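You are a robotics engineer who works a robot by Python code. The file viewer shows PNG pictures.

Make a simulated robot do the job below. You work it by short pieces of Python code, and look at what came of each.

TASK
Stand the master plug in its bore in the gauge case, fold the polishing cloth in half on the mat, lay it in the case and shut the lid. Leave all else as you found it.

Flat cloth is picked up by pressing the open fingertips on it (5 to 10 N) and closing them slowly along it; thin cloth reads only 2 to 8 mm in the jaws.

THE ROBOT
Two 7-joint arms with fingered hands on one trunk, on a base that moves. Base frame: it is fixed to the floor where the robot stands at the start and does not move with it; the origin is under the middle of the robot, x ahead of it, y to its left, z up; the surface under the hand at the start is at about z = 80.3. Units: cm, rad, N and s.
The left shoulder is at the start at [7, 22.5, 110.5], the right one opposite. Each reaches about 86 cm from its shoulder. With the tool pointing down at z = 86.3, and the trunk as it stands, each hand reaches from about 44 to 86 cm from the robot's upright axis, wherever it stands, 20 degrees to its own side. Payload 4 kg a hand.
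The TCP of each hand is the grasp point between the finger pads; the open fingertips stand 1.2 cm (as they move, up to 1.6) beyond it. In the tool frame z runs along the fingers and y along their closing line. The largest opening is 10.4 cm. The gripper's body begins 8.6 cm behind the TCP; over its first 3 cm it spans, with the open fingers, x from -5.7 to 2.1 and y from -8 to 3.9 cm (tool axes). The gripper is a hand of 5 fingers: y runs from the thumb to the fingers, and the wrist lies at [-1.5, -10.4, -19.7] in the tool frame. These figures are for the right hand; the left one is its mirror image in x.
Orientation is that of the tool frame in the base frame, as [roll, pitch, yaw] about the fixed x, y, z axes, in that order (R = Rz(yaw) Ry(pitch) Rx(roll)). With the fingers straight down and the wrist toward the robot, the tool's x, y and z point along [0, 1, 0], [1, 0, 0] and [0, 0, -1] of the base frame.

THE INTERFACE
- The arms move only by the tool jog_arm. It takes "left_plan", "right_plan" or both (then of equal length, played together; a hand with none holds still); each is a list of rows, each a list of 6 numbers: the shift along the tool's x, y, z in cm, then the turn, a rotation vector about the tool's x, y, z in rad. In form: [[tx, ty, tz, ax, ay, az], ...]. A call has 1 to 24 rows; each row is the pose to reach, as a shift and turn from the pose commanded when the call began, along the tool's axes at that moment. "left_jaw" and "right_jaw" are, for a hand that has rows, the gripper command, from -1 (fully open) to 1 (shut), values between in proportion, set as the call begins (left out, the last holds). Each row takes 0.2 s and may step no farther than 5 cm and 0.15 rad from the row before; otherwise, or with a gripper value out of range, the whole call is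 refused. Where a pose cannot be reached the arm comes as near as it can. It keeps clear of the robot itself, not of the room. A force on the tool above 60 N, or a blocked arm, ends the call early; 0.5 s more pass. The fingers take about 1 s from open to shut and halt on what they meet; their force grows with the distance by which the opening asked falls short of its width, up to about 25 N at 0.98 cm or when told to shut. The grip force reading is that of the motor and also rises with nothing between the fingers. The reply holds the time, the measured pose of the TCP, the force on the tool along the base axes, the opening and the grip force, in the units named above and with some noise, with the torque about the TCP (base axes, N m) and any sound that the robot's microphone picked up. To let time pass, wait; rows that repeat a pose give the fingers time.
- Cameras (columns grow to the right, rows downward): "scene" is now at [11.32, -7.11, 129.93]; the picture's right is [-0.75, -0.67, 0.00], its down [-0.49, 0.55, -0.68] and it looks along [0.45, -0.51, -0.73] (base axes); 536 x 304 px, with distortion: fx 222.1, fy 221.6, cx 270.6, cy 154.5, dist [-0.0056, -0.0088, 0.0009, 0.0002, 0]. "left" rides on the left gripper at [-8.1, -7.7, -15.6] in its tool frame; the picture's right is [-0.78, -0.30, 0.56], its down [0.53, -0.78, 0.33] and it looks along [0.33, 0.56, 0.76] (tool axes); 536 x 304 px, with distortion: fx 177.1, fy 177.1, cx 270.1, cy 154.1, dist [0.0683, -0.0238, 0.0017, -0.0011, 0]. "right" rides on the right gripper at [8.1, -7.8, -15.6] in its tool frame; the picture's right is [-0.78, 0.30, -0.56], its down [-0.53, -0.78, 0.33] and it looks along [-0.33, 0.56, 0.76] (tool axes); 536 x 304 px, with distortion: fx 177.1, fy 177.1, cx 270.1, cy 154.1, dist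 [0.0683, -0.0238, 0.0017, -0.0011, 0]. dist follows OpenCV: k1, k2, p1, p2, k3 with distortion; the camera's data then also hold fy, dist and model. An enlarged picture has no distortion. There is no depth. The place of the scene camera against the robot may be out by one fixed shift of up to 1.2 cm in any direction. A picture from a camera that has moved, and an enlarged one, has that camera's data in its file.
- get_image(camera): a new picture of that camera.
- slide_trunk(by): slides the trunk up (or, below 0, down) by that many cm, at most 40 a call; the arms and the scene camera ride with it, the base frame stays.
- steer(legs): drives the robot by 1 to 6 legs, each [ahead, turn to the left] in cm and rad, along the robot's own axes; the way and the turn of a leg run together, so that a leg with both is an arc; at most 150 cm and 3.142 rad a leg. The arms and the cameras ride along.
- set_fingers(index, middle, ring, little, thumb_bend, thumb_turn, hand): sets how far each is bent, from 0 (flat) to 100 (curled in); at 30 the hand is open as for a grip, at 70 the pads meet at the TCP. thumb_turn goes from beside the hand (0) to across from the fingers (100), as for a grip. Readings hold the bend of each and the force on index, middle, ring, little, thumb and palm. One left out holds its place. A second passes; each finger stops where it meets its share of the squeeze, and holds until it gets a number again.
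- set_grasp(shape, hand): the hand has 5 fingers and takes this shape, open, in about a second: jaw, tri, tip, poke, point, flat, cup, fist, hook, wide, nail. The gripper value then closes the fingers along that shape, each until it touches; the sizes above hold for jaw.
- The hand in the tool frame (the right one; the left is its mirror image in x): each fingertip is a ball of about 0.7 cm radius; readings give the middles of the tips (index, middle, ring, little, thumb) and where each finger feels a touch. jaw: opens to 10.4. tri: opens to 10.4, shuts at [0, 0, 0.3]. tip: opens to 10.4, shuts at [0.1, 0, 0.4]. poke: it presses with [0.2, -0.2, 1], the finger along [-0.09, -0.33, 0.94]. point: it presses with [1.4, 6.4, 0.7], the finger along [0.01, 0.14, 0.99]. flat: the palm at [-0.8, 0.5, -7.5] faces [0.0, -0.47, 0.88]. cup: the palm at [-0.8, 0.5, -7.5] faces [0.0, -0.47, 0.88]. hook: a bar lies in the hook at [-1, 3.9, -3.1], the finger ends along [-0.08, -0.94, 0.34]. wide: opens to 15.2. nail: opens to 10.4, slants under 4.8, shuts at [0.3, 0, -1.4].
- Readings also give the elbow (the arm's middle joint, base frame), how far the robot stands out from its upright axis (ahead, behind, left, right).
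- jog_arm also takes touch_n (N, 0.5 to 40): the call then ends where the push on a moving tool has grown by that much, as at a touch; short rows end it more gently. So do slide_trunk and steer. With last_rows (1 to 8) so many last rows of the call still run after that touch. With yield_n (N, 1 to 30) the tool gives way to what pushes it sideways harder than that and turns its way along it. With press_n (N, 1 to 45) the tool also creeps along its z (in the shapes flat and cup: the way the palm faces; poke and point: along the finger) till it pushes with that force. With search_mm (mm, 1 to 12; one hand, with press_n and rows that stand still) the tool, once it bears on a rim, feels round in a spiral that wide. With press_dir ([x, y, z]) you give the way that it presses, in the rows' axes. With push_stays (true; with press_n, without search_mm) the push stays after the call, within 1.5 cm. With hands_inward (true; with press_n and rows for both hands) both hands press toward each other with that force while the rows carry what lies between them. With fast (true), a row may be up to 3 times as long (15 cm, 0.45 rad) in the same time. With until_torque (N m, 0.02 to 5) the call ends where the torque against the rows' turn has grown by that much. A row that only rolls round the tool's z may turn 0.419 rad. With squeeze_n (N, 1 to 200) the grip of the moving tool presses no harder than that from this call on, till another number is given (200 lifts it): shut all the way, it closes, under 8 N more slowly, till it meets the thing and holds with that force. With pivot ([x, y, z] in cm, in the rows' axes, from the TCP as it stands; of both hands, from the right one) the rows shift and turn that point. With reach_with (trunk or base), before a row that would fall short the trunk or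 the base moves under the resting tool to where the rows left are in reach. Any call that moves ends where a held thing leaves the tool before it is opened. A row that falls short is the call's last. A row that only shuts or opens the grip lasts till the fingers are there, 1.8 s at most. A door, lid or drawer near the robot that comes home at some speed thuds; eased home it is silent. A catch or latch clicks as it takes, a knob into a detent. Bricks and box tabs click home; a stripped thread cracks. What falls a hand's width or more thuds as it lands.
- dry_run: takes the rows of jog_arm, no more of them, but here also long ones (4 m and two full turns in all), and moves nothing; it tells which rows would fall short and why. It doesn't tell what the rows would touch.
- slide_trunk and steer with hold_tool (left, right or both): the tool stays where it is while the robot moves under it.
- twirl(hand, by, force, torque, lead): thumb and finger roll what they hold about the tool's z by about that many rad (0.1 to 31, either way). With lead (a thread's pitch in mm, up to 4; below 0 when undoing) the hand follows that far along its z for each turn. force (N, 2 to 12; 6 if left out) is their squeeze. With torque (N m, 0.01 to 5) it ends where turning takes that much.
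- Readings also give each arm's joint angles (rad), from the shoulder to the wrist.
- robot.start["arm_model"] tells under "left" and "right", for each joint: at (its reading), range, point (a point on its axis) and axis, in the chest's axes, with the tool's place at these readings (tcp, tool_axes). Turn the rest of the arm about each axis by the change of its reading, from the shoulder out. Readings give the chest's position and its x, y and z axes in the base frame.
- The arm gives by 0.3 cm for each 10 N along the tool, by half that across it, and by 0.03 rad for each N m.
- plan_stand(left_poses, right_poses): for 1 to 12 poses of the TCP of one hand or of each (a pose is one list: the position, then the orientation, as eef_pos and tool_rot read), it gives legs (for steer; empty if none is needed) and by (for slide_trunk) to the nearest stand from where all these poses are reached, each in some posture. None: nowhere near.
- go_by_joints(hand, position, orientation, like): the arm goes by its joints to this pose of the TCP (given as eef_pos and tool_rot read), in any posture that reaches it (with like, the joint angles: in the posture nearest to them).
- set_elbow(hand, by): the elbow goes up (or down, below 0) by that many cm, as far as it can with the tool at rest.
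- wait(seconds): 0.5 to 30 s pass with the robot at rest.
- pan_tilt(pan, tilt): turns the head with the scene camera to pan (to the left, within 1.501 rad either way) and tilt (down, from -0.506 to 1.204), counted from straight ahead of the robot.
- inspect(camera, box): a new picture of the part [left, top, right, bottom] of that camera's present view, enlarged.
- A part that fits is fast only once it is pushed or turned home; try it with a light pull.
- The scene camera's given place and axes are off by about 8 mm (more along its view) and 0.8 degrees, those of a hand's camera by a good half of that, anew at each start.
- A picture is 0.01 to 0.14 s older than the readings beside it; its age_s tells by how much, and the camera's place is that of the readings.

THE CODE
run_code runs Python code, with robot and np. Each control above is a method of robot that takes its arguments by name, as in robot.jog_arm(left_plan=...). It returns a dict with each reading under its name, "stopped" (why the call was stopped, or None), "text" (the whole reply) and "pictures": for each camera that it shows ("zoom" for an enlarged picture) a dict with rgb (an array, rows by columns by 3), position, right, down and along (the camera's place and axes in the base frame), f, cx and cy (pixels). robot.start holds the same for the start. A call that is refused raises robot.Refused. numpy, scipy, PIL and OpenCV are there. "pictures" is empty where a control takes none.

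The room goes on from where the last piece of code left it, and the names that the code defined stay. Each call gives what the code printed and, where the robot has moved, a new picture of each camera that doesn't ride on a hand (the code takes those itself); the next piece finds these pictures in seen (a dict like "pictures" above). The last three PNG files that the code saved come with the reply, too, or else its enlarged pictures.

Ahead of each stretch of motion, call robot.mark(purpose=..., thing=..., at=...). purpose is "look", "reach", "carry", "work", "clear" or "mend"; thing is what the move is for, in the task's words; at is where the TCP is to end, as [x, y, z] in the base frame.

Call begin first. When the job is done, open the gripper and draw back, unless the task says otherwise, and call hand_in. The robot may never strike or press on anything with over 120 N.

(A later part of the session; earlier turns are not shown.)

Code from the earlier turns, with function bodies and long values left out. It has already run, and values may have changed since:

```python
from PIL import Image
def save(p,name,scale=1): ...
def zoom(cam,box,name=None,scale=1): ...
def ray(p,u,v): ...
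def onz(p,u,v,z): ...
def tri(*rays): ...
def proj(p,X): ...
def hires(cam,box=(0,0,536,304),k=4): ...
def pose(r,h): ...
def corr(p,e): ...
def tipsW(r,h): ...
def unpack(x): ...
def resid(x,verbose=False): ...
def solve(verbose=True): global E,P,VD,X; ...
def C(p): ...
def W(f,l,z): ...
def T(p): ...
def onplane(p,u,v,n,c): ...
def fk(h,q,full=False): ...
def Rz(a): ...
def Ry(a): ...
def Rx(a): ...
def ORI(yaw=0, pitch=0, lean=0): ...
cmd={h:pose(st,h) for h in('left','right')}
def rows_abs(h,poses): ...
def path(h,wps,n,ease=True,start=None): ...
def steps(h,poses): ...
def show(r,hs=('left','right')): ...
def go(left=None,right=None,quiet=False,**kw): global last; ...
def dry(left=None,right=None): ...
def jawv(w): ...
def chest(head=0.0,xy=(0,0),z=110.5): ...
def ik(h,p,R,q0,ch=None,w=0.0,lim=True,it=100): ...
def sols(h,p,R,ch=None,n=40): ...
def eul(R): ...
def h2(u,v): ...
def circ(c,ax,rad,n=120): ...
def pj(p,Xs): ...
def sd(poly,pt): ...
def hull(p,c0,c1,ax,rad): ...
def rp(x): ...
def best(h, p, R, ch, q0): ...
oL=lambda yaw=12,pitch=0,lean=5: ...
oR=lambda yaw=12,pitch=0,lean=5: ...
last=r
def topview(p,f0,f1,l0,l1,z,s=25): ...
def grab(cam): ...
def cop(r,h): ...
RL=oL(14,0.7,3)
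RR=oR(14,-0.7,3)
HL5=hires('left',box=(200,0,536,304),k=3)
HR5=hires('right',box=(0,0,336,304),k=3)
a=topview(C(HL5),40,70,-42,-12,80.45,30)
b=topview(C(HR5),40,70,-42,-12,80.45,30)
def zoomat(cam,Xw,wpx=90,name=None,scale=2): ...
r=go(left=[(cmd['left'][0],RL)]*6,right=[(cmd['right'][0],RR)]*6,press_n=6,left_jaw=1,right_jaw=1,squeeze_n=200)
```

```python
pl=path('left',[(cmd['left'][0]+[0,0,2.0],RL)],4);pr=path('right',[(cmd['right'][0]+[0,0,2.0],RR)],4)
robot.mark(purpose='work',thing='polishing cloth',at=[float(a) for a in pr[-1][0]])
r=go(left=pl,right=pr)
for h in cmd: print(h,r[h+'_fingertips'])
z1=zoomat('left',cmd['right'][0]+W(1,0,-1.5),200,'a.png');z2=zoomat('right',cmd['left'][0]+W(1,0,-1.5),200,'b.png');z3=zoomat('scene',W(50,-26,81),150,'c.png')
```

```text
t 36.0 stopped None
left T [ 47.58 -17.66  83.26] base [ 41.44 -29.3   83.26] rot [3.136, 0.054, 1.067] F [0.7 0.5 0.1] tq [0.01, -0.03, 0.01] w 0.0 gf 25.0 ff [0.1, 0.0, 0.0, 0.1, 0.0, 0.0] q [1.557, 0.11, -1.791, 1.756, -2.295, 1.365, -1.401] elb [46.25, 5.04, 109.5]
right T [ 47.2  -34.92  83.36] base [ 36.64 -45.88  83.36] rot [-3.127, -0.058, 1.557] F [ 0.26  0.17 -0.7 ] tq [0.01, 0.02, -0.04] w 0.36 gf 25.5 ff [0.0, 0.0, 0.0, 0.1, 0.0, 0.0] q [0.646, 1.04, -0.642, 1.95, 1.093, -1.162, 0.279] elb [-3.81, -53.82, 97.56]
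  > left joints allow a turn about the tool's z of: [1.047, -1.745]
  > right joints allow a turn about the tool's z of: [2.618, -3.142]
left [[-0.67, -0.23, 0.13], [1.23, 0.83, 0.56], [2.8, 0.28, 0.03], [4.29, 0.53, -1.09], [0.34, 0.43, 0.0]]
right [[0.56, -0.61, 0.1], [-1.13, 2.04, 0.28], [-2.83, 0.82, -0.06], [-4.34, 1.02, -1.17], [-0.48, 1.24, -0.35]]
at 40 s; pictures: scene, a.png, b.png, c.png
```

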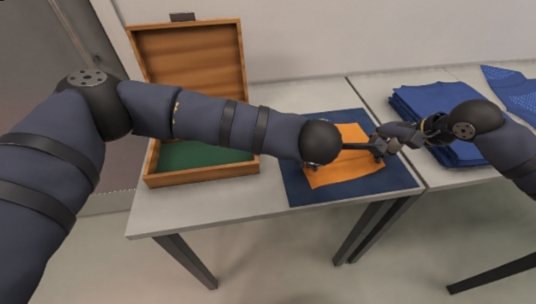

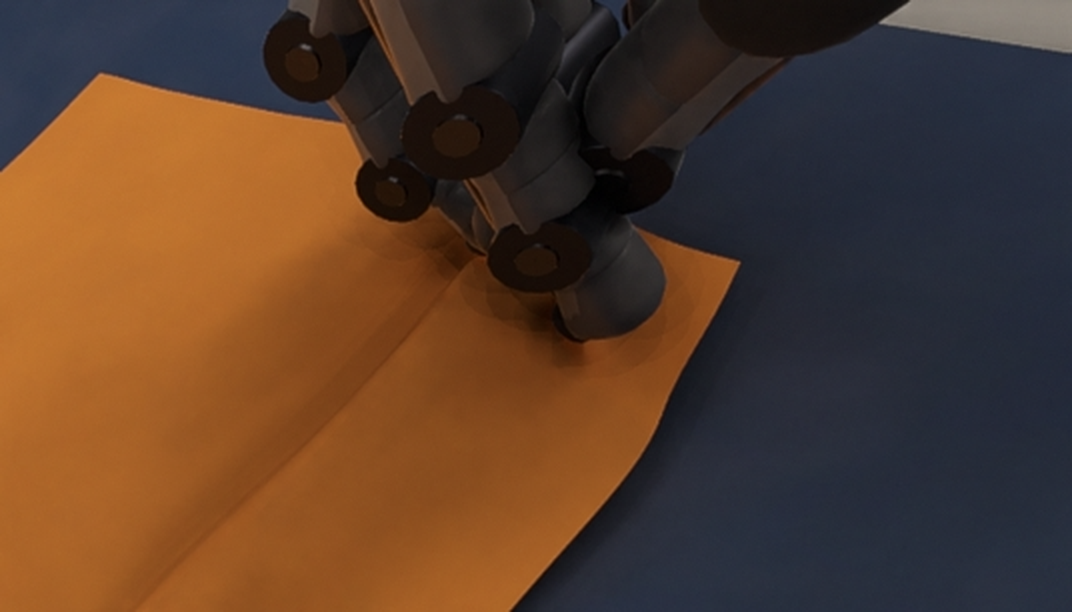

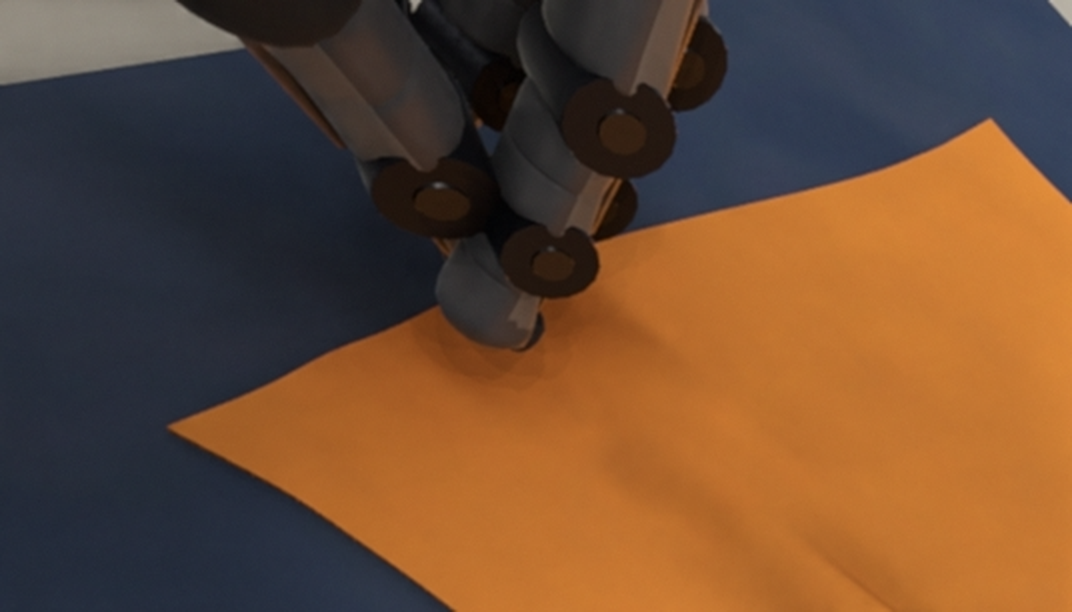

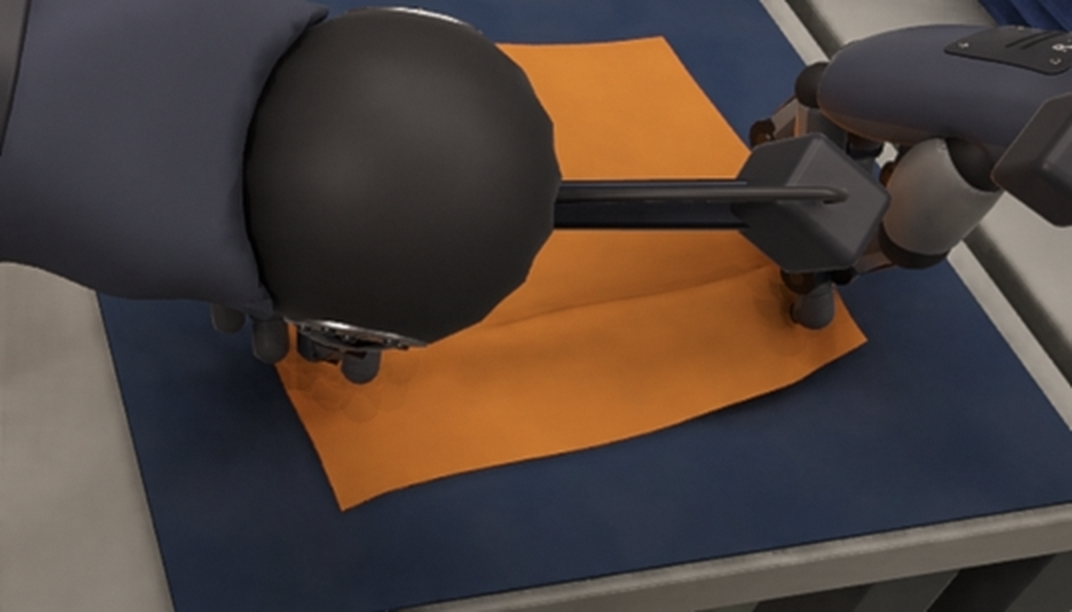

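```python
HL6=hires('left',box=(200,0,536,304),k=3);HR6=hires('right',box=(0,0,336,304),k=3)
a=topview(C(HL6),40,70,-42,-12,80.45,30);b=topview(C(HR6),40,70,-42,-12,80.45,30)
Image.fromarray(np.hstack([a,b])).save('a.png')
for h in cmd: print(np.array([T(x) for x in tipsW(last,h)]))
```

```text
[[ 47.19 -18.26  83.17]
 [ 48.68 -16.7   82.64]
 [ 48.53 -15.02  83.08]
 [ 49.14 -13.57  84.12]
 [ 48.08 -17.44  83.24]]
[[ 46.47 -34.52  83.3 ]
 [ 49.45 -35.5   82.99]
 [ 48.69 -37.46  83.24]
 [ 49.28 -38.93  84.26]
 [ 48.53 -35.1   83.66]]
at 43 s; pictures: a.png
```

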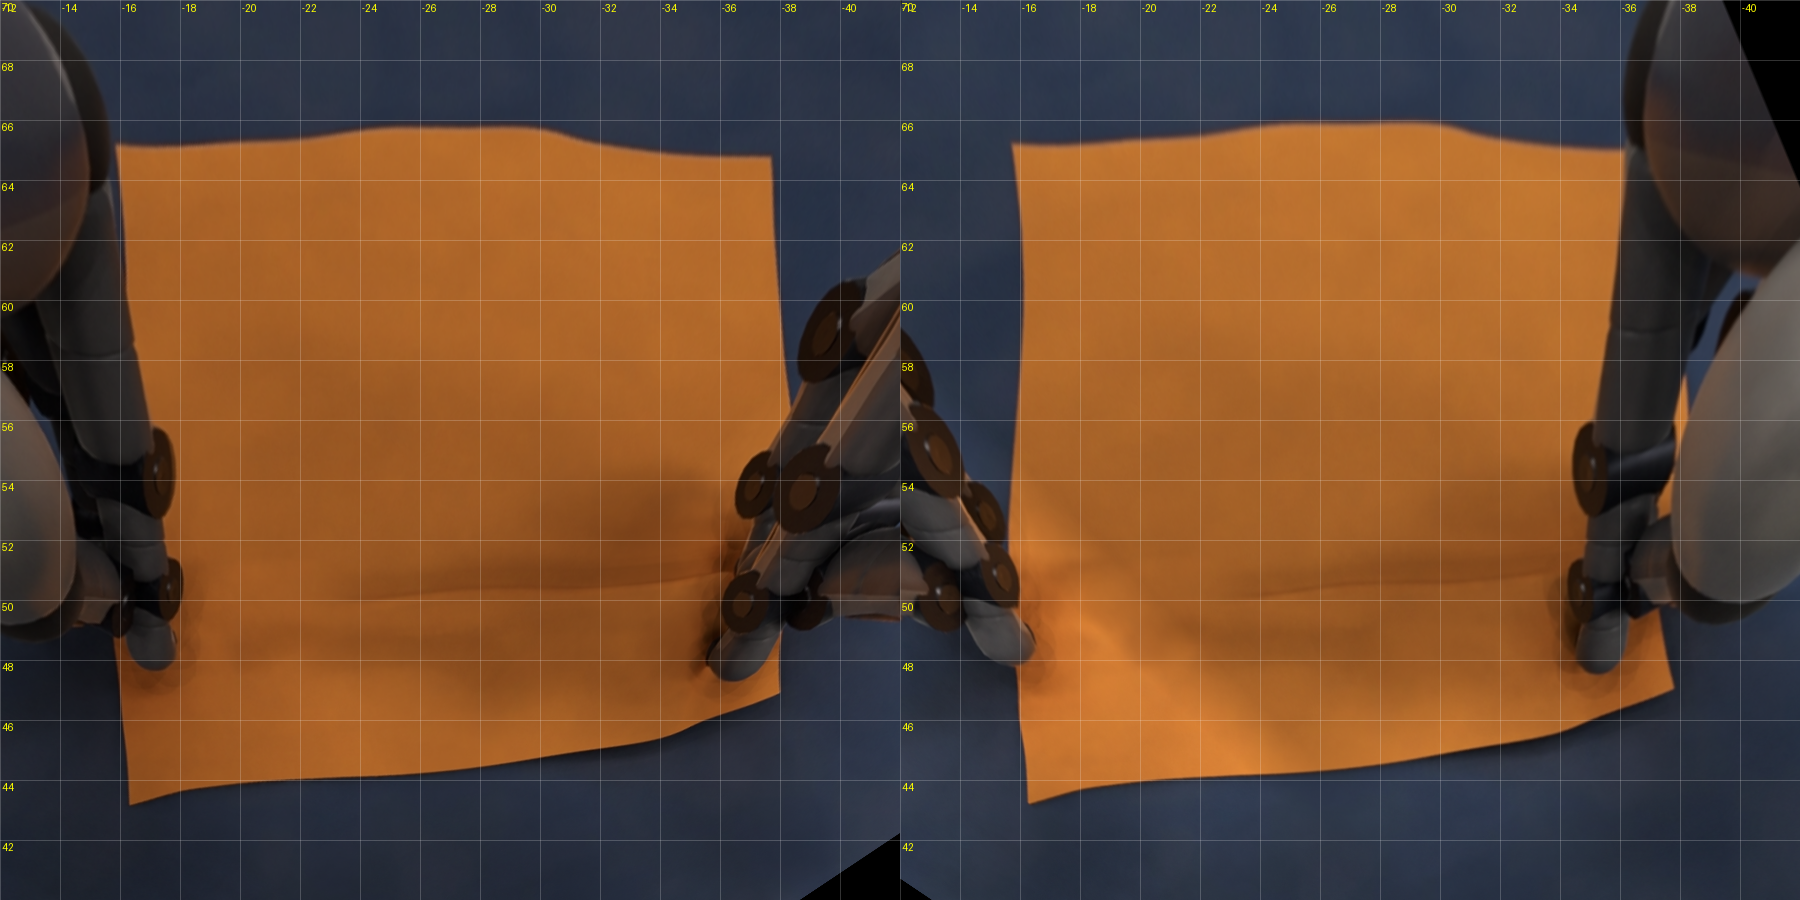

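```python
HS6=hires('scene',box=(280,110,410,200),k=6)
c=topview(C(HS6),40,70,-42,-12,80.45,30)
Image.fromarray(c).save('a.png')
z1=zoomat('right',W(48,-28,81),200,'b.png');z2=zoomat('right',W(48,-36,82),120,'c.png')
print(T(C(HS6)['position']),T(C(HL6)['position']),T(C(HR6)['position']))
```

```text
[ 15.49  -1.49 127.56] [ 38.26 -22.98  99.41] [ 37.87 -30.13  99.03]
at 43 s; pictures: a.png, b.png, c.png
```

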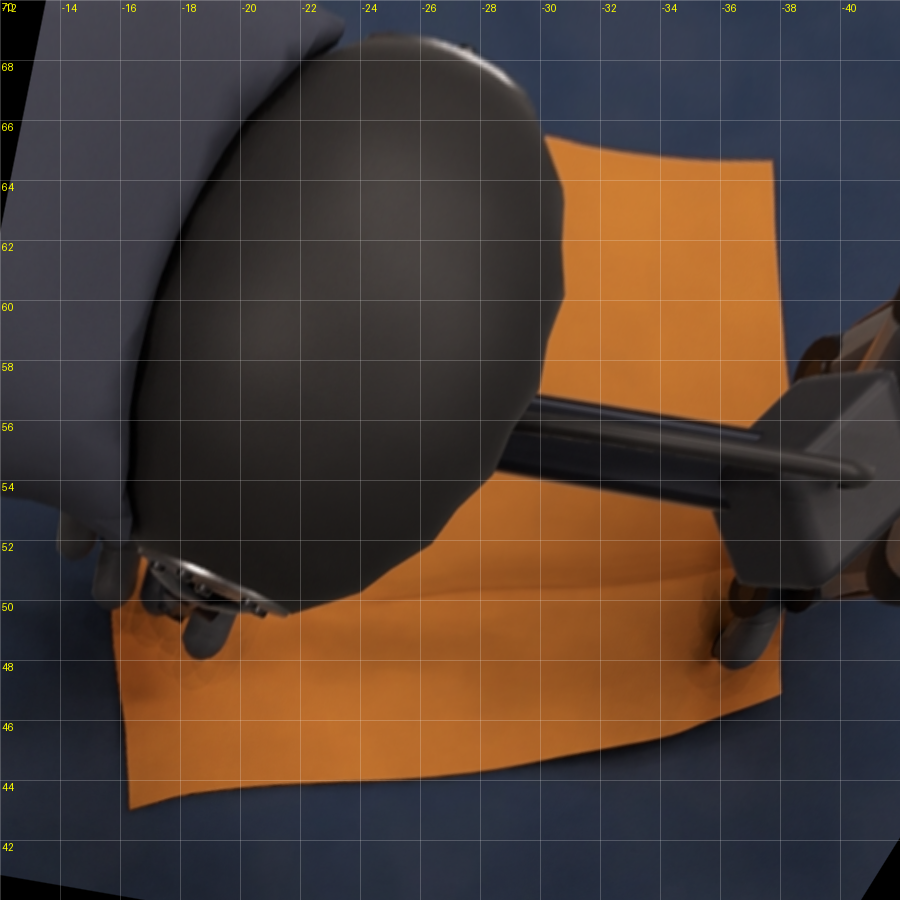

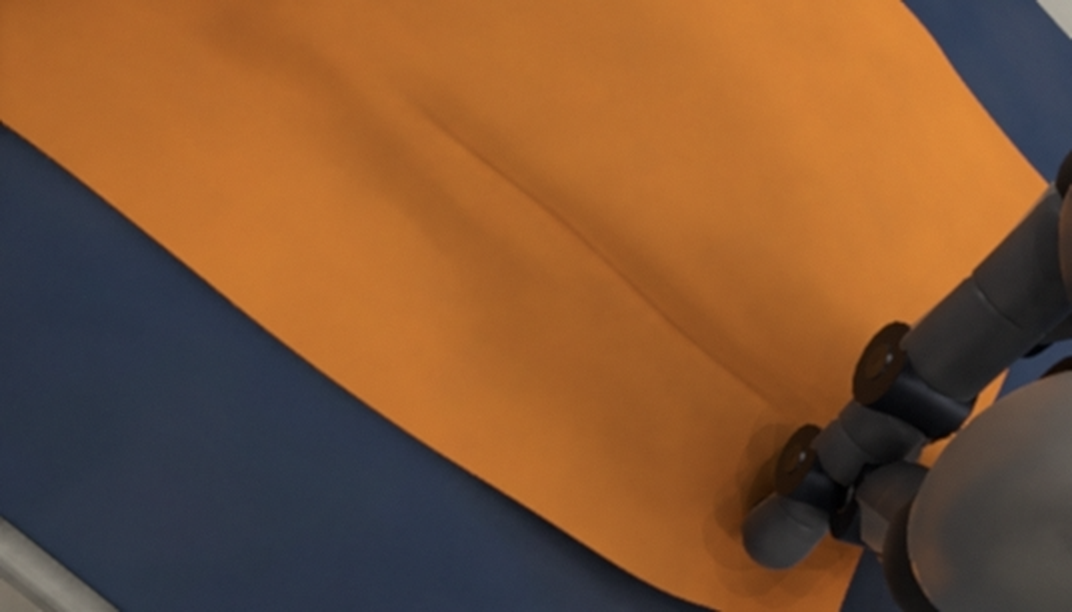

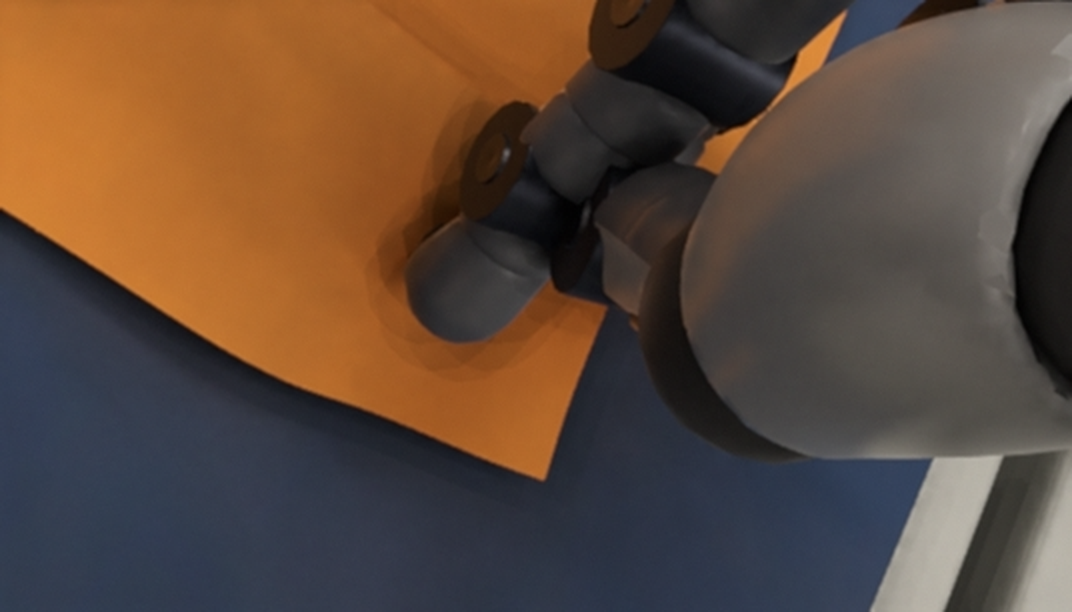

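```python
RL=oL(15,0.9,2);RR=oR(15,-0.9,2)
cl,cr=T(cmd['left'][0]),T(cmd['right'][0])
pr=[(W(cr[0]-0.3,cr[1],cr[2]+0.1),cmd['right'][1]),(W(cr[0]-0.4,cr[1],cr[2]+0.3),cmd['right'][1])]
pr+=path('right',[(W(49.5,-35.2,85.0),RR),(W(53.9,-35.7,83.6),RR)],8,start=pr[-1])
pl=path('left',[(W(50,-17.9,84.3),RL),(W(54.15,-18.2,83.6),RL)],10)
robot.mark(purpose='mend',thing='polishing cloth',at=[float(a) for a in W(53.9,-35.7,81.6)])
r=go(left=pl,right=pr,left_jaw=jawv(6.0),right_jaw=jawv(6.0))
def tops(name='a.png',box=(40,70,-42,-12),z=80.45,s=28,k=2):
    global TL,TR
    TL=hires('left',box=(200,0,536,304),k=k);TR=hires('right',box=(0,0,336,304),k=k)
    a=topview(C(TL),*box,z,s);b=topview(C(TR),*box,z,s)
    Image.fromarray(np.hstack([a,b])).save(name)
tops()
for h in cmd: print(np.array([T(x) for x in tipsW(last,h)]))
```

```text
t 46.0 stopped None
left T [ 54.05 -18.32  83.4 ] base [ 47.52 -31.6   83.4 ] rot [3.127, 0.032, 1.049] F [-0.06  1.02  0.2 ] tq [0.0, 0.0, -0.02] w 5.79 gf 0.0 ff [0.1, 0.0, 0.0, 0.0, 0.0, 0.1] q [1.56, 0.099, -1.789, 1.541, -2.251, 1.236, -1.588] elb [46.45, 5.23, 109.73]
right T [ 53.85 -35.83  83.73] base [ 42.83 -48.47  83.73] rot [-3.125, -0.041, 1.571] F [0.17 0.15 0.1 ] tq [0.02, 0.01, 0.01] w 5.85 gf 0.0 ff [0.1, 0.0, 0.1, 0.0, 0.0, 0.0] q [0.803, 0.866, -0.691, 1.689, 1.079, -1.213, 0.134] elb [2.51, -52.73, 96.19]
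  > left joints allow a turn about the tool's z of: [0.873, -1.396]
  > right joints allow a turn about the tool's z of: [3.142, -2.269]
[[ 57.5  -19.84  83.06]
 [ 58.03 -18.21  82.99]
 [ 58.32 -16.51  83.14]
 [ 58.99 -15.09  84.48]
 [ 50.44 -17.36  83.11]]
[[ 57.27 -34.31  83.33]
 [ 57.64 -35.93  83.29]
 [ 58.15 -37.63  83.56]
 [ 58.84 -39.03  84.67]
 [ 50.13 -36.81  83.52]]
at 46 s; pictures: scene, a.png
```

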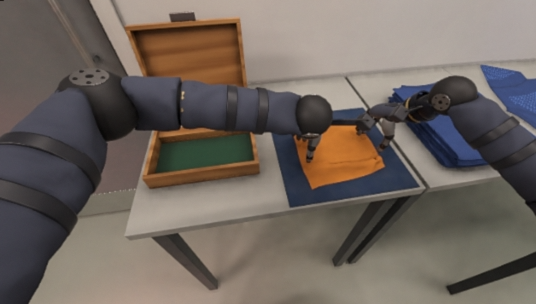

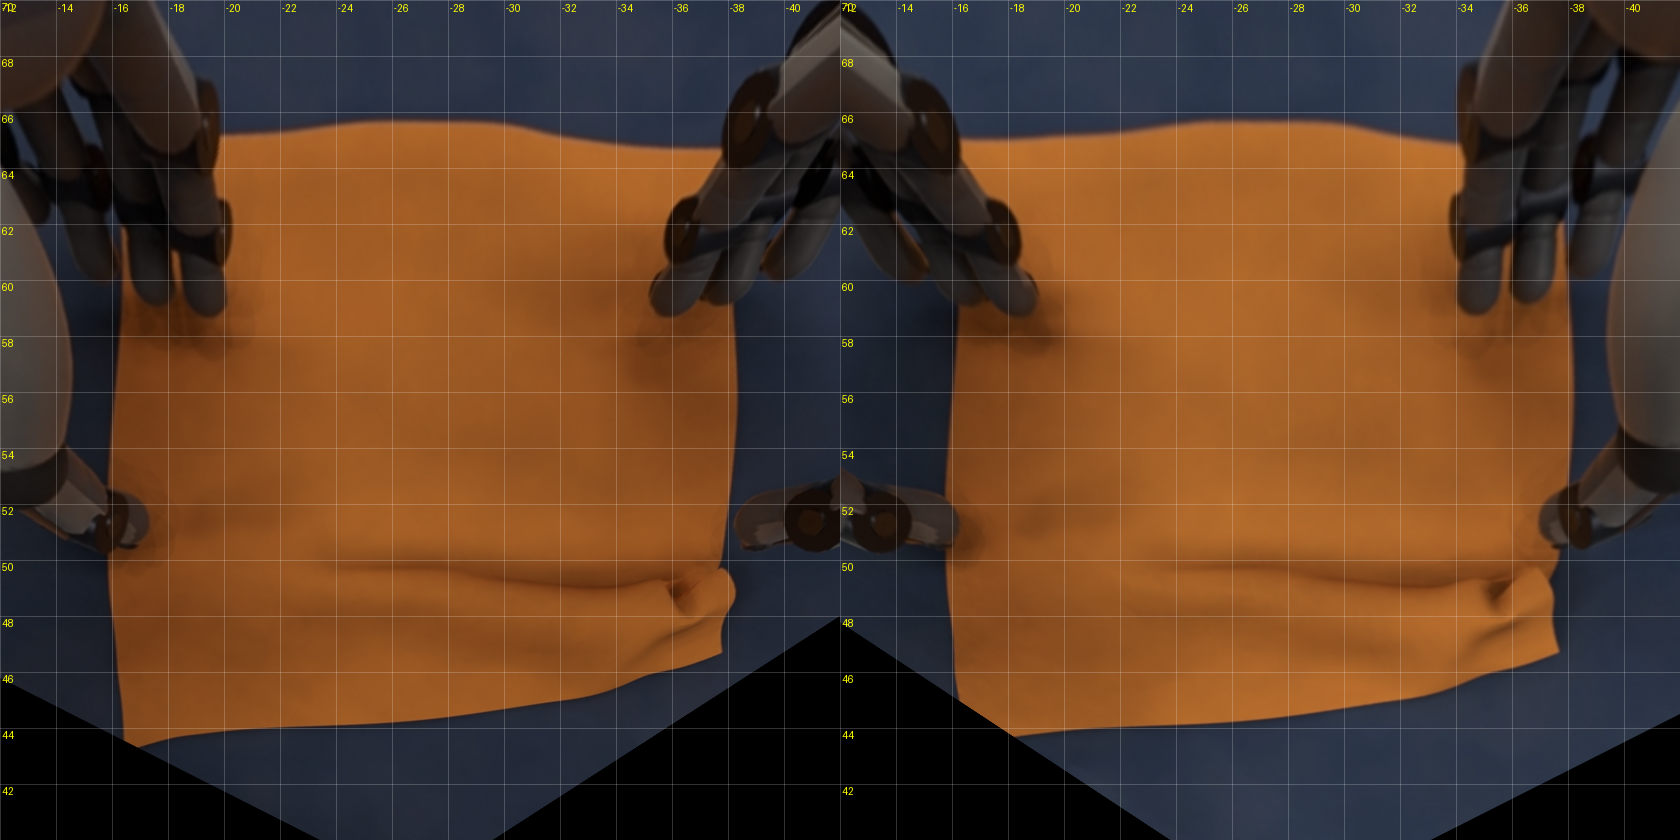

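```python
gL=W(54.15,-18.05,81.95);gR=W(53.8,-35.4,81.9)
robot.mark(purpose='reach',thing='polishing cloth',at=[float(a) for a in gR-[0,0,.35]])
r=go(left=path('left',[(gL,RL)],3),right=path('right',[(gR,RR)],3),quiet=True)
r=go(left=[cmd['left']]*6,right=[cmd['right']]*6,press_n=8)
for h in cmd: print(h,cop(r,h),np.array([T(x) for x in tipsW(r,h)]))
```

```text
t 48.5 stopped None
left T [ 54.06 -18.13  81.56] base [ 47.58 -31.42  81.56] rot [3.131, 0.035, 1.047] F [ 0.71 -0.33  8.6 ] tq [0.14, 0.23, -0.06] w 6.09 gf 0.0 ff [0.0, 0.1, 0.1, 0.0, 0.0, 0.1] q [1.531, 0.096, -1.81, 1.524, -2.279, 1.21, -1.58] elb [46.13, 5.21, 108.37]
right T [ 53.93 -35.51  81.37] base [ 42.99 -48.18  81.37] rot [3.141, -0.034, 1.572] F [ 0.39 -0.31  8.2 ] tq [-0.09, -0.2, 0.04] w 5.88 gf 0.0 ff [0.0, 0.0, 0.0, 0.0, 0.0, 0.0] q [0.756, 0.859, -0.7, 1.686, 1.04, -1.154, 0.134] elb [1.9, -52.29, 95.03]
  > left joints allow a turn about the tool's z of: [0.873, -1.396]
  > right joints allow a turn about the tool's z of: [2.967, -2.269]
left [-3.09  0.92] [[ 57.5  -19.66  81.21]
 [ 58.04 -18.03  81.13]
 [ 58.34 -16.33  81.28]
 [ 59.02 -14.91  82.61]
 [ 50.48 -17.13  81.24]]
right [ 2.59 -0.4 ] [[ 57.36 -33.99  81.03]
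 [ 57.75 -35.6   81.09]
 [ 58.23 -37.31  81.29]
 [ 58.9  -38.7   82.4 ]
 [ 50.22 -36.49  81.1 ]]
at 49 s; pictures: scene
```

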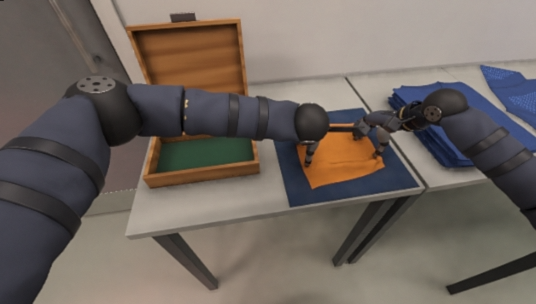

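```python
def pinch_step(w,hs=('left','right'),press=8,k=0.4,n=2):
    global last
    a={}
    for h in hs:
        half=(last[h+'_gripper_width']+1.4)/2
        F=last[h+'_force'][2]
        c=np.clip(cop(last,h)[0]/half,-1,1) if F>2 else 0
        a[h+'_plan']=[[0,0,0,float(-np.radians(k)*c),0,0]]*n
        if w is not None: a[h+'_jaw']=jawv(w) if w>0 else 1
    r=robot.jog_arm(**a,press_n=press);last=r
    for h in hs:
        cmd[h]=pose(r,h);t=np.array(r[h+'_fingertips'])
        print(h,'t',r['t'],'w',r[h+'_gripper_width'],'gf',r[h+'_finger_force'],'F',T(r[h+'_force']),'cop',cop(r,h),'y',t[:,1],'z',T(cmd[h][0]),r['stopped'])
    return r
robot.mark(purpose='work',thing='polishing cloth',at=[float(a) for a in cmd['right'][0]])
pinch_step(None)
pinch_step(4.8)
pinch_step(3.6)
tops()
```

```text
left t 49.2 w 6.02 gf 0.1 F [1.23 0.43 8.9 ] cop [-2.66  1.14] y [ 3.72  3.72  3.66  3.96 -3.8 ] z [ 54.2  -18.05  81.6 ] None
right t 49.2 w 5.93 gf 0.0 F [-0.08 -1.26  9.1 ] cop [ 3.4  -0.21] y [ 3.7   3.68  3.69  3.98 -3.84] z [ 53.81 -35.45  81.58] None
left t 50.1 w 4.05 gf 12.8 F [ 4.67 -2.38  6.8 ] cop [ 3.89 -0.26] y [ 1.97  3.42  2.86  3.12 -1.33] z [ 54.3  -18.15  81.35] None
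right t 50.1 w 3.75 gf 0.0 F [3.38 1.31 6.  ] cop [ 2.96 -0.49] y [ 1.98  3.05  2.79  3.07 -0.78] z [ 54.09 -35.43  81.35] None
left t 51.3 w 3.63 gf 0.1 F [ 4.95 -1.89  9.4 ] cop [-0.53  0.64] y [ 2.53  2.75  2.47  2.69 -2.26] z [ 54.34 -18.16  81.37] None
right t 51.3 w 3.33 gf 0.1 F [4.5  0.99 6.8 ] cop [ 2.2 -0.6] y [ 1.48  2.94  2.47  2.62 -0.54] z [ 54.06 -35.41  81.4 ] None
at 52 s; pictures: scene, a.png
```

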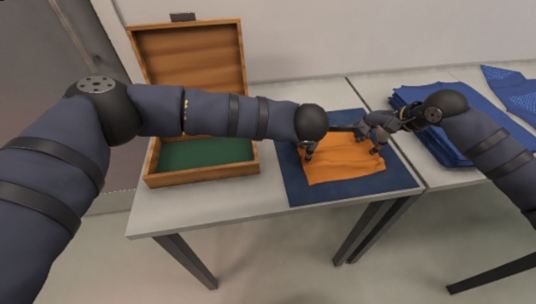

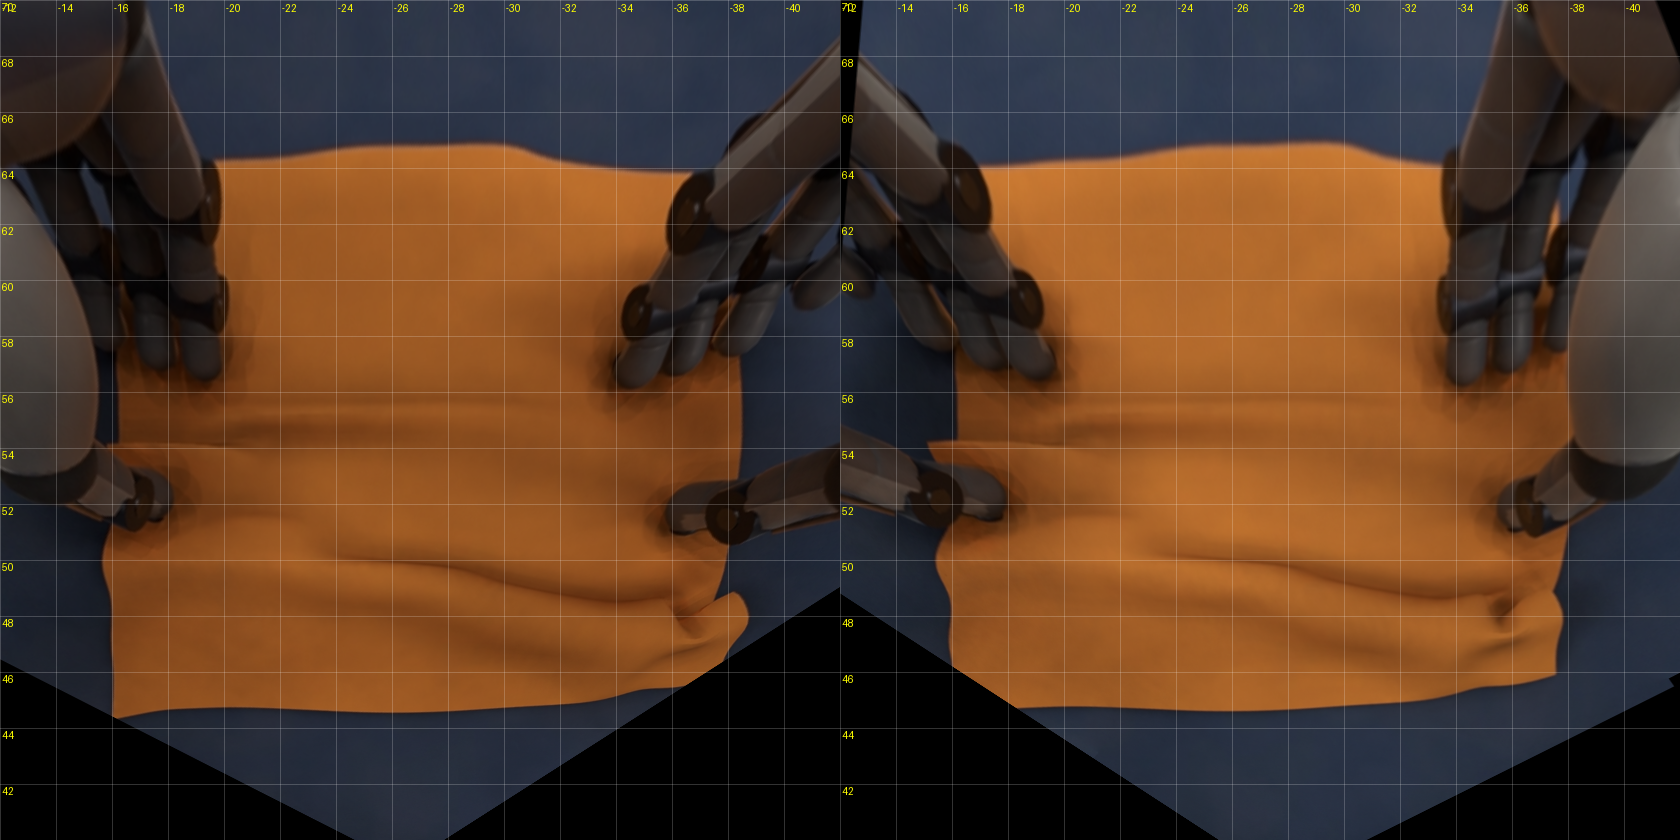

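```python
print(last['right_tool_rot'],last['left_tool_rot'])
RR=oR(15,0.5,2)
cr=T(cmd['right'][0])
robot.mark(purpose='mend',thing='polishing cloth',at=[float(a) for a in W(52.95,-35.4,81.5)])
r=go(right=[(W(cr[0]-0.1,cr[1],82.0),RR),(W(53.3,-35.4,82.1),RR),(W(52.95,-35.4,81.95),RR)],right_jaw=jawv(5.4))
r=go(right=[cmd['right']]*5,press_n=8)
print(cop(r,'right'),np.array([T(x) for x in tipsW(r,'right')]));print(np.array([T(x) for x in tipsW(r,'left')]),r['left_force'])
tops()
```

```text
[3.129, -0.032, 1.574] [3.119, 0.036, 1.05]
t 53.4 stopped None
right T [ 52.78 -35.37  81.53] base [ 41.91 -47.75  81.53] rot [-3.141, -0.04, 1.573] F [ 0.17 -0.26 -0.2 ] tq [-0.01, -0.02, 0.0] w 4.74 gf 7.9 ff [0.0, 0.1, 0.0, 0.0, 0.1, 0.0] q [0.73, 0.89, -0.688, 1.731, 1.051, -1.15, 0.152] elb [1.1, -52.3, 95.02]
  > right joints allow a turn about the tool's z of: [2.967, -2.793]
t 55.1 stopped None
right T [ 52.73 -35.4   81.42] base [ 41.86 -47.77  81.42] rot [3.137, -0.038, 1.574] F [-0.84  0.81  7.3 ] tq [-0.07, 0.01, 0.04] w 5.39 gf 0.0 ff [0.1, 0.1, 0.0, 0.0, 0.0, 0.0] q [0.726, 0.89, -0.688, 1.731, 1.047, -1.143, 0.15] elb [0.82, -52.72, 95.29]
  > right joints allow a turn about the tool's z of: [2.967, -2.793]
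[ 0.23 -1.07] [[ 55.87 -33.86  81.01]
 [ 56.31 -35.55  81.  ]
 [ 56.69 -37.21  81.42]
 [ 57.35 -38.52  82.46]
 [ 49.32 -36.29  81.06]]
[[ 56.67 -19.47  81.34]
 [ 57.09 -17.81  81.29]
 [ 57.5  -16.1   81.48]
 [ 58.08 -14.67  82.7 ]
 [ 51.89 -17.58  81.27]] [4.7, -4.0, 9.5]
at 55 s; pictures: scene, a.png
```

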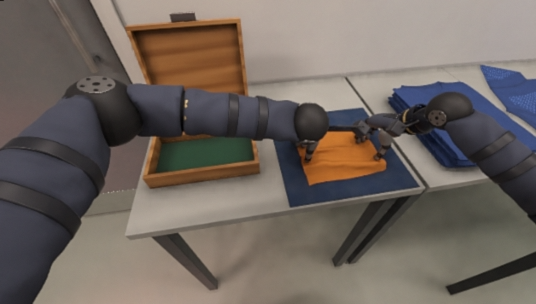

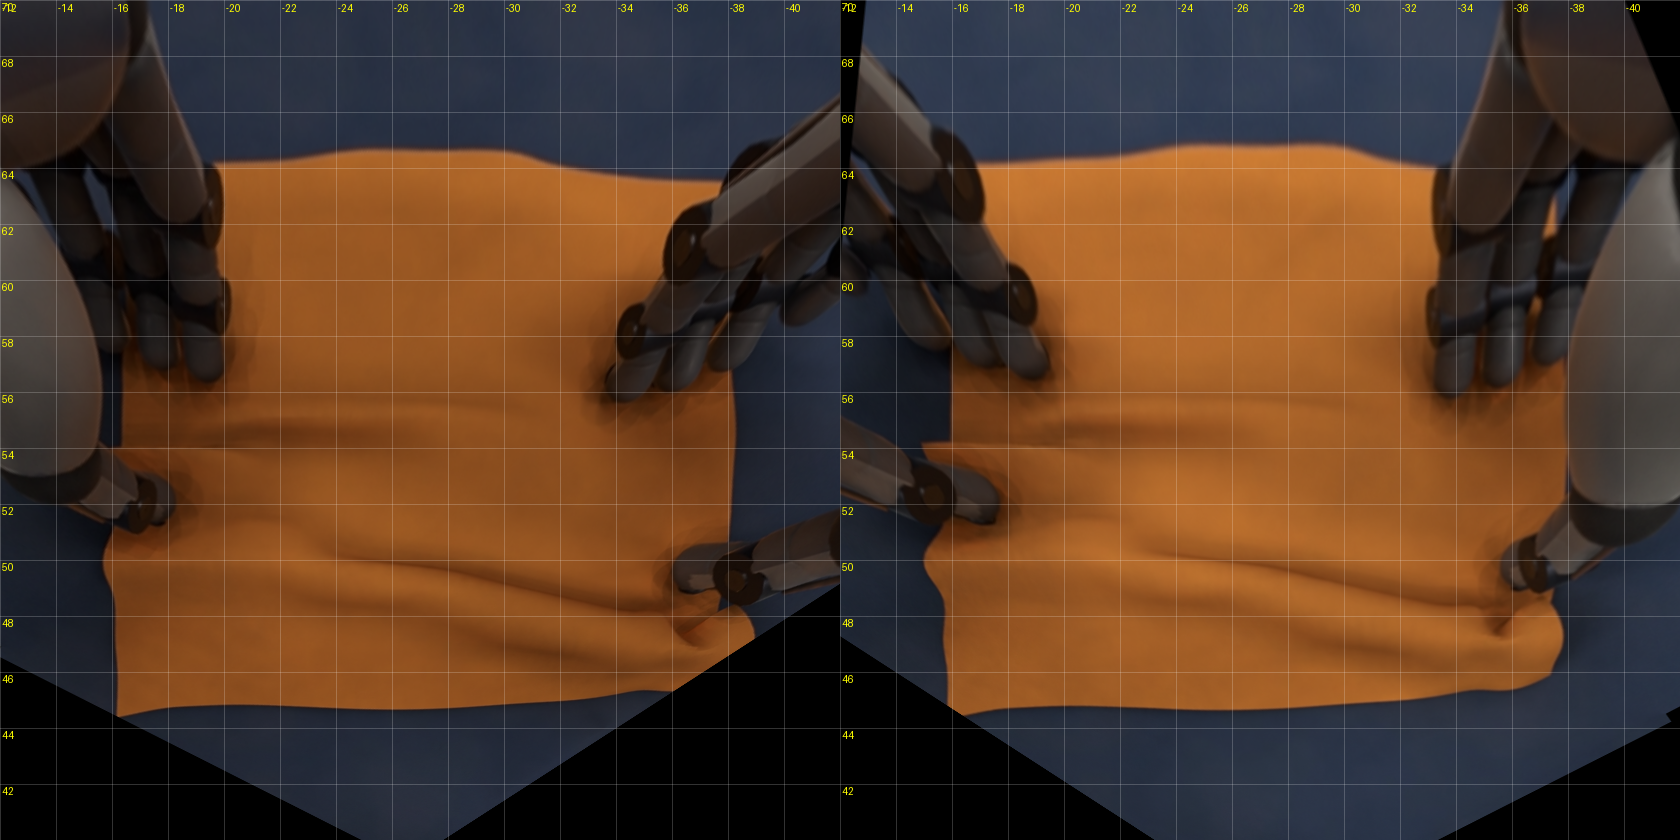

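```python
def pinch_step(w,hs=('left','right'),press=8,k=0.4,n=2,bias=0.35):
    global last
    a={}
    for h in hs:
        half=(last[h+'_gripper_width']+1.4)/2
        F=last[h+'_force'][2]
        c=np.clip(np.clip(cop(last,h)[0]/half,-1,1)+bias,-1,1) if F>2 else 0
        a[h+'_plan']=[[0,0,0,float(-np.radians(k)*c),0,0]]*n
        if w is not None: a[h+'_jaw']=jawv(w) if w>0 else 1
    r=robot.jog_arm(**a,press_n=press);last=r
    for h in hs:
        cmd[h]=pose(r,h);t=np.array(r[h+'_fingertips'])
        print(h,'t',r['t'],'w',r[h+'_gripper_width'],'gf',r[h+'_finger_force'],'F',T(r[h+'_force']),'cop',cop(r,h),'y',t[:,1],'z',T(cmd[h][0]),r['stopped'])
    return r
robot.mark(purpose='work',thing='polishing cloth',at=[float(a) for a in cmd['right'][0]])
pinch_step(4.3,('right',),press=7)
pinch_step(3.2,('right',),press=7)
tops()
```

```text
right t 56.5 w 4.17 gf 0.1 F [0.5  0.44 2.1 ] cop [0.68 0.03] y [ 2.86  2.73  2.84  3.13 -2.8 ] z [ 52.92 -35.45  81.6 ] stopped in row 2 (right hand): the held thing left the tool; the commanded pose is now the measured one
right t 57.7 w 2.57 gf 23.8 F [-1.14  0.01  0.4 ] cop [-0.21  1.76] y [ 1.11  1.68  2.02  2.26 -0.04] z [ 53.13 -35.53  81.55] stopped in row 2 (left hand): the held thing left the tool; the commanded pose is now the measured one
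at 58 s; pictures: scene, a.png
```

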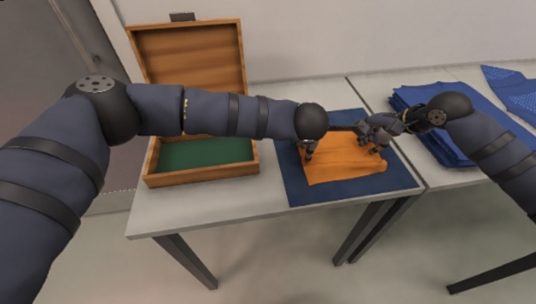

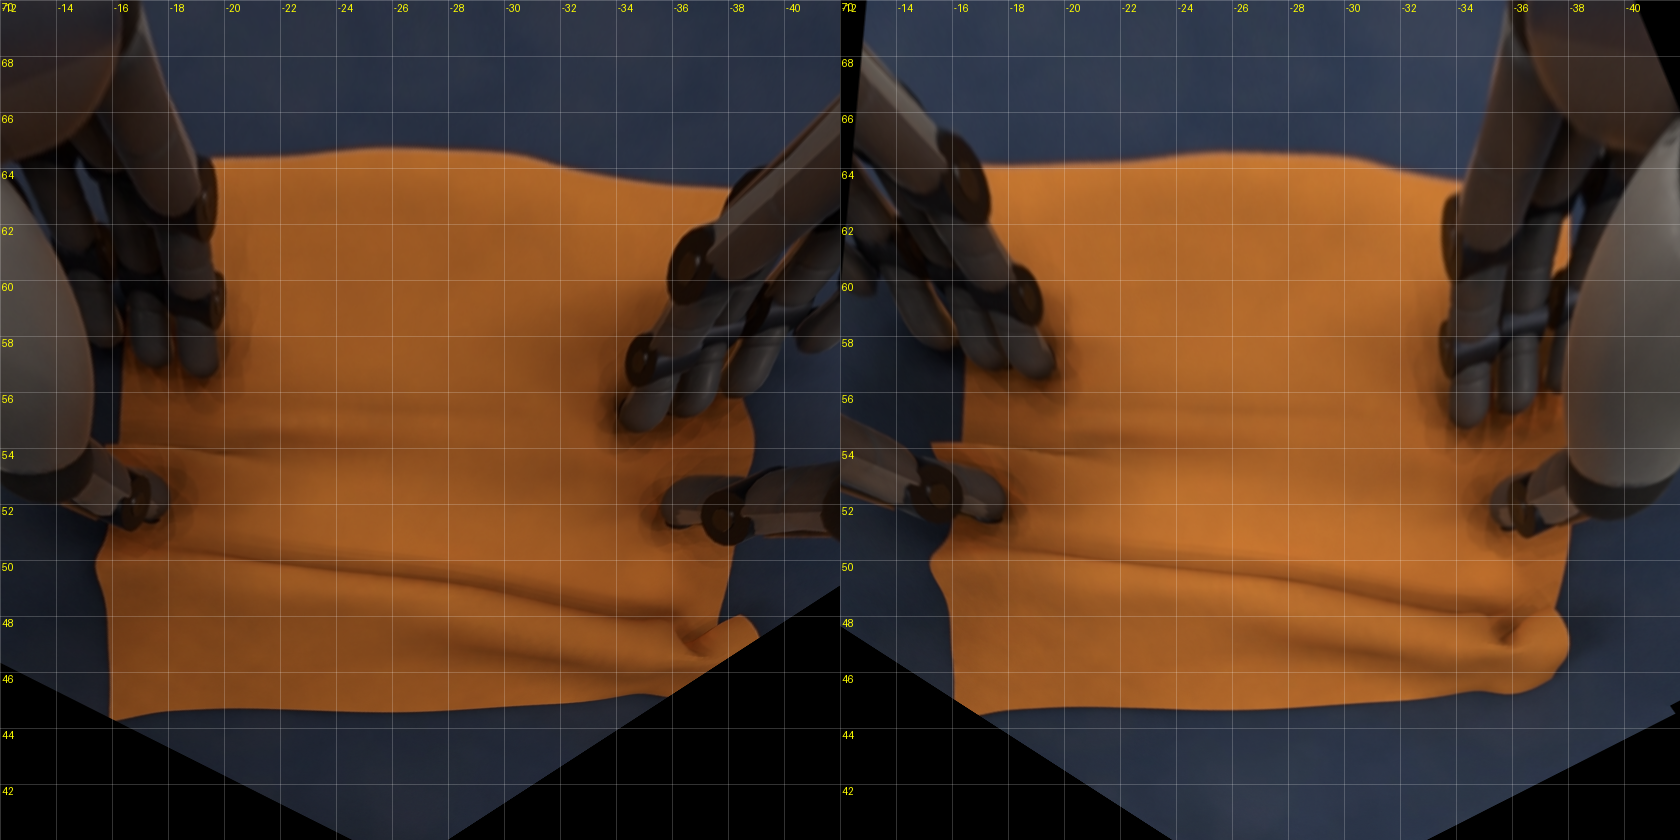

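```python
for h in cmd: cmd[h]=pose(last,h)
print(last['right_tool_rot'],last['left_tool_rot'],last['left_force'],last['left_fingertips'])
RR=oR(15,1.4,2)
cr=T(cmd['right'][0])
robot.mark(purpose='mend',thing='polishing cloth',at=[float(a) for a in W(53.3,-35.4,81.5)])
r=go(right=[(W(cr[0],cr[1],82.3),RR),(W(53.3,-35.4,82.4),RR),(W(53.3,-35.4,82.3),RR),(W(53.3,-35.4,81.9),RR)],right_jaw=jawv(6.4))
r=robot.jog_arm(left_plan=[[0]*6]*5,right_plan=[[0]*6]*5,press_n=6.5);last=r;show(r)
for h in cmd: cmd[h]=pose(r,h);print(h,cop(r,h),r[h+'_mean force'],np.array([T(x) for x in tipsW(r,h)]))
tops()
```

```text
[3.137, -0.039, 1.574] [3.129, 0.039, 1.051] [0.6, 0.3, 1.7] [[-0.61, 2.53, 0.37], [1.12, 2.4, 0.42], [2.8, 2.47, -0.04], [4.26, 2.73, -1.26], [-0.04, -2.51, 0.35]]
t 59.4 stopped None
right T [ 53.16 -35.38  81.98] base [ 42.28 -47.86  81.98] rot [3.116, -0.029, 1.575] F [ 0.19 -1.09  0.2 ] tq [0.0, 0.0, 0.01] w 6.18 gf 0.1 ff [0.0, 0.1, 0.1, 0.0, 0.0, 0.0] q [0.726, 0.89, -0.681, 1.742, 1.035, -1.131, 0.154] elb [0.9, -52.28, 95.05]
  > right joints allow a turn about the tool's z of: [2.793, -2.967]
t 60.5 stopped None
left T [ 54.25 -18.24  81.68] base [ 47.74 -31.57  81.68] rot [3.127, 0.04, 1.051] F [0.19 0.46 7.9 ] tq [0.1, 0.1, 0.02] w 3.66 gf 0.0 ff [0.0, 0.0, 0.0, 0.0, 0.0, 0.1] q [1.529, 0.096, -1.812, 1.517, -2.283, 1.204, -1.576] elb [45.99, 4.94, 108.39]
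right T [ 53.11 -35.35  81.63] base [ 42.24 -47.82  81.63] rot [3.117, -0.026, 1.575] F [ 1.25 -0.81  7.5 ] tq [0.01, 0.3, 0.04] w 6.48 gf 0.0 ff [0.1, 0.1, 0.1, 0.0, 0.0, 0.0] q [0.721, 0.885, -0.686, 1.735, 1.028, -1.126, 0.152] elb [0.76, -52.5, 95.04]
  > left joints allow a turn about the tool's z of: [0.873, -1.396]
  > right joints allow a turn about the tool's z of: [2.793, -2.967]
left [-1.57  0.84] [-0.59, 0.17, 4.58] [[ 56.54 -19.49  81.37]
 [ 56.94 -17.86  81.24]
 [ 57.36 -16.16  81.64]
 [ 57.98 -14.77  82.81]
 [ 51.77 -17.52  81.33]]
right [-4.07 -0.79] [0.29, -0.12, 3.65] [[ 56.79 -33.75  81.37]
 [ 57.2  -35.41  81.31]
 [ 57.57 -36.97  81.63]
 [ 58.2  -38.46  82.81]
 [ 49.24 -36.36  81.29]]
at 61 s; pictures: scene, a.png
```

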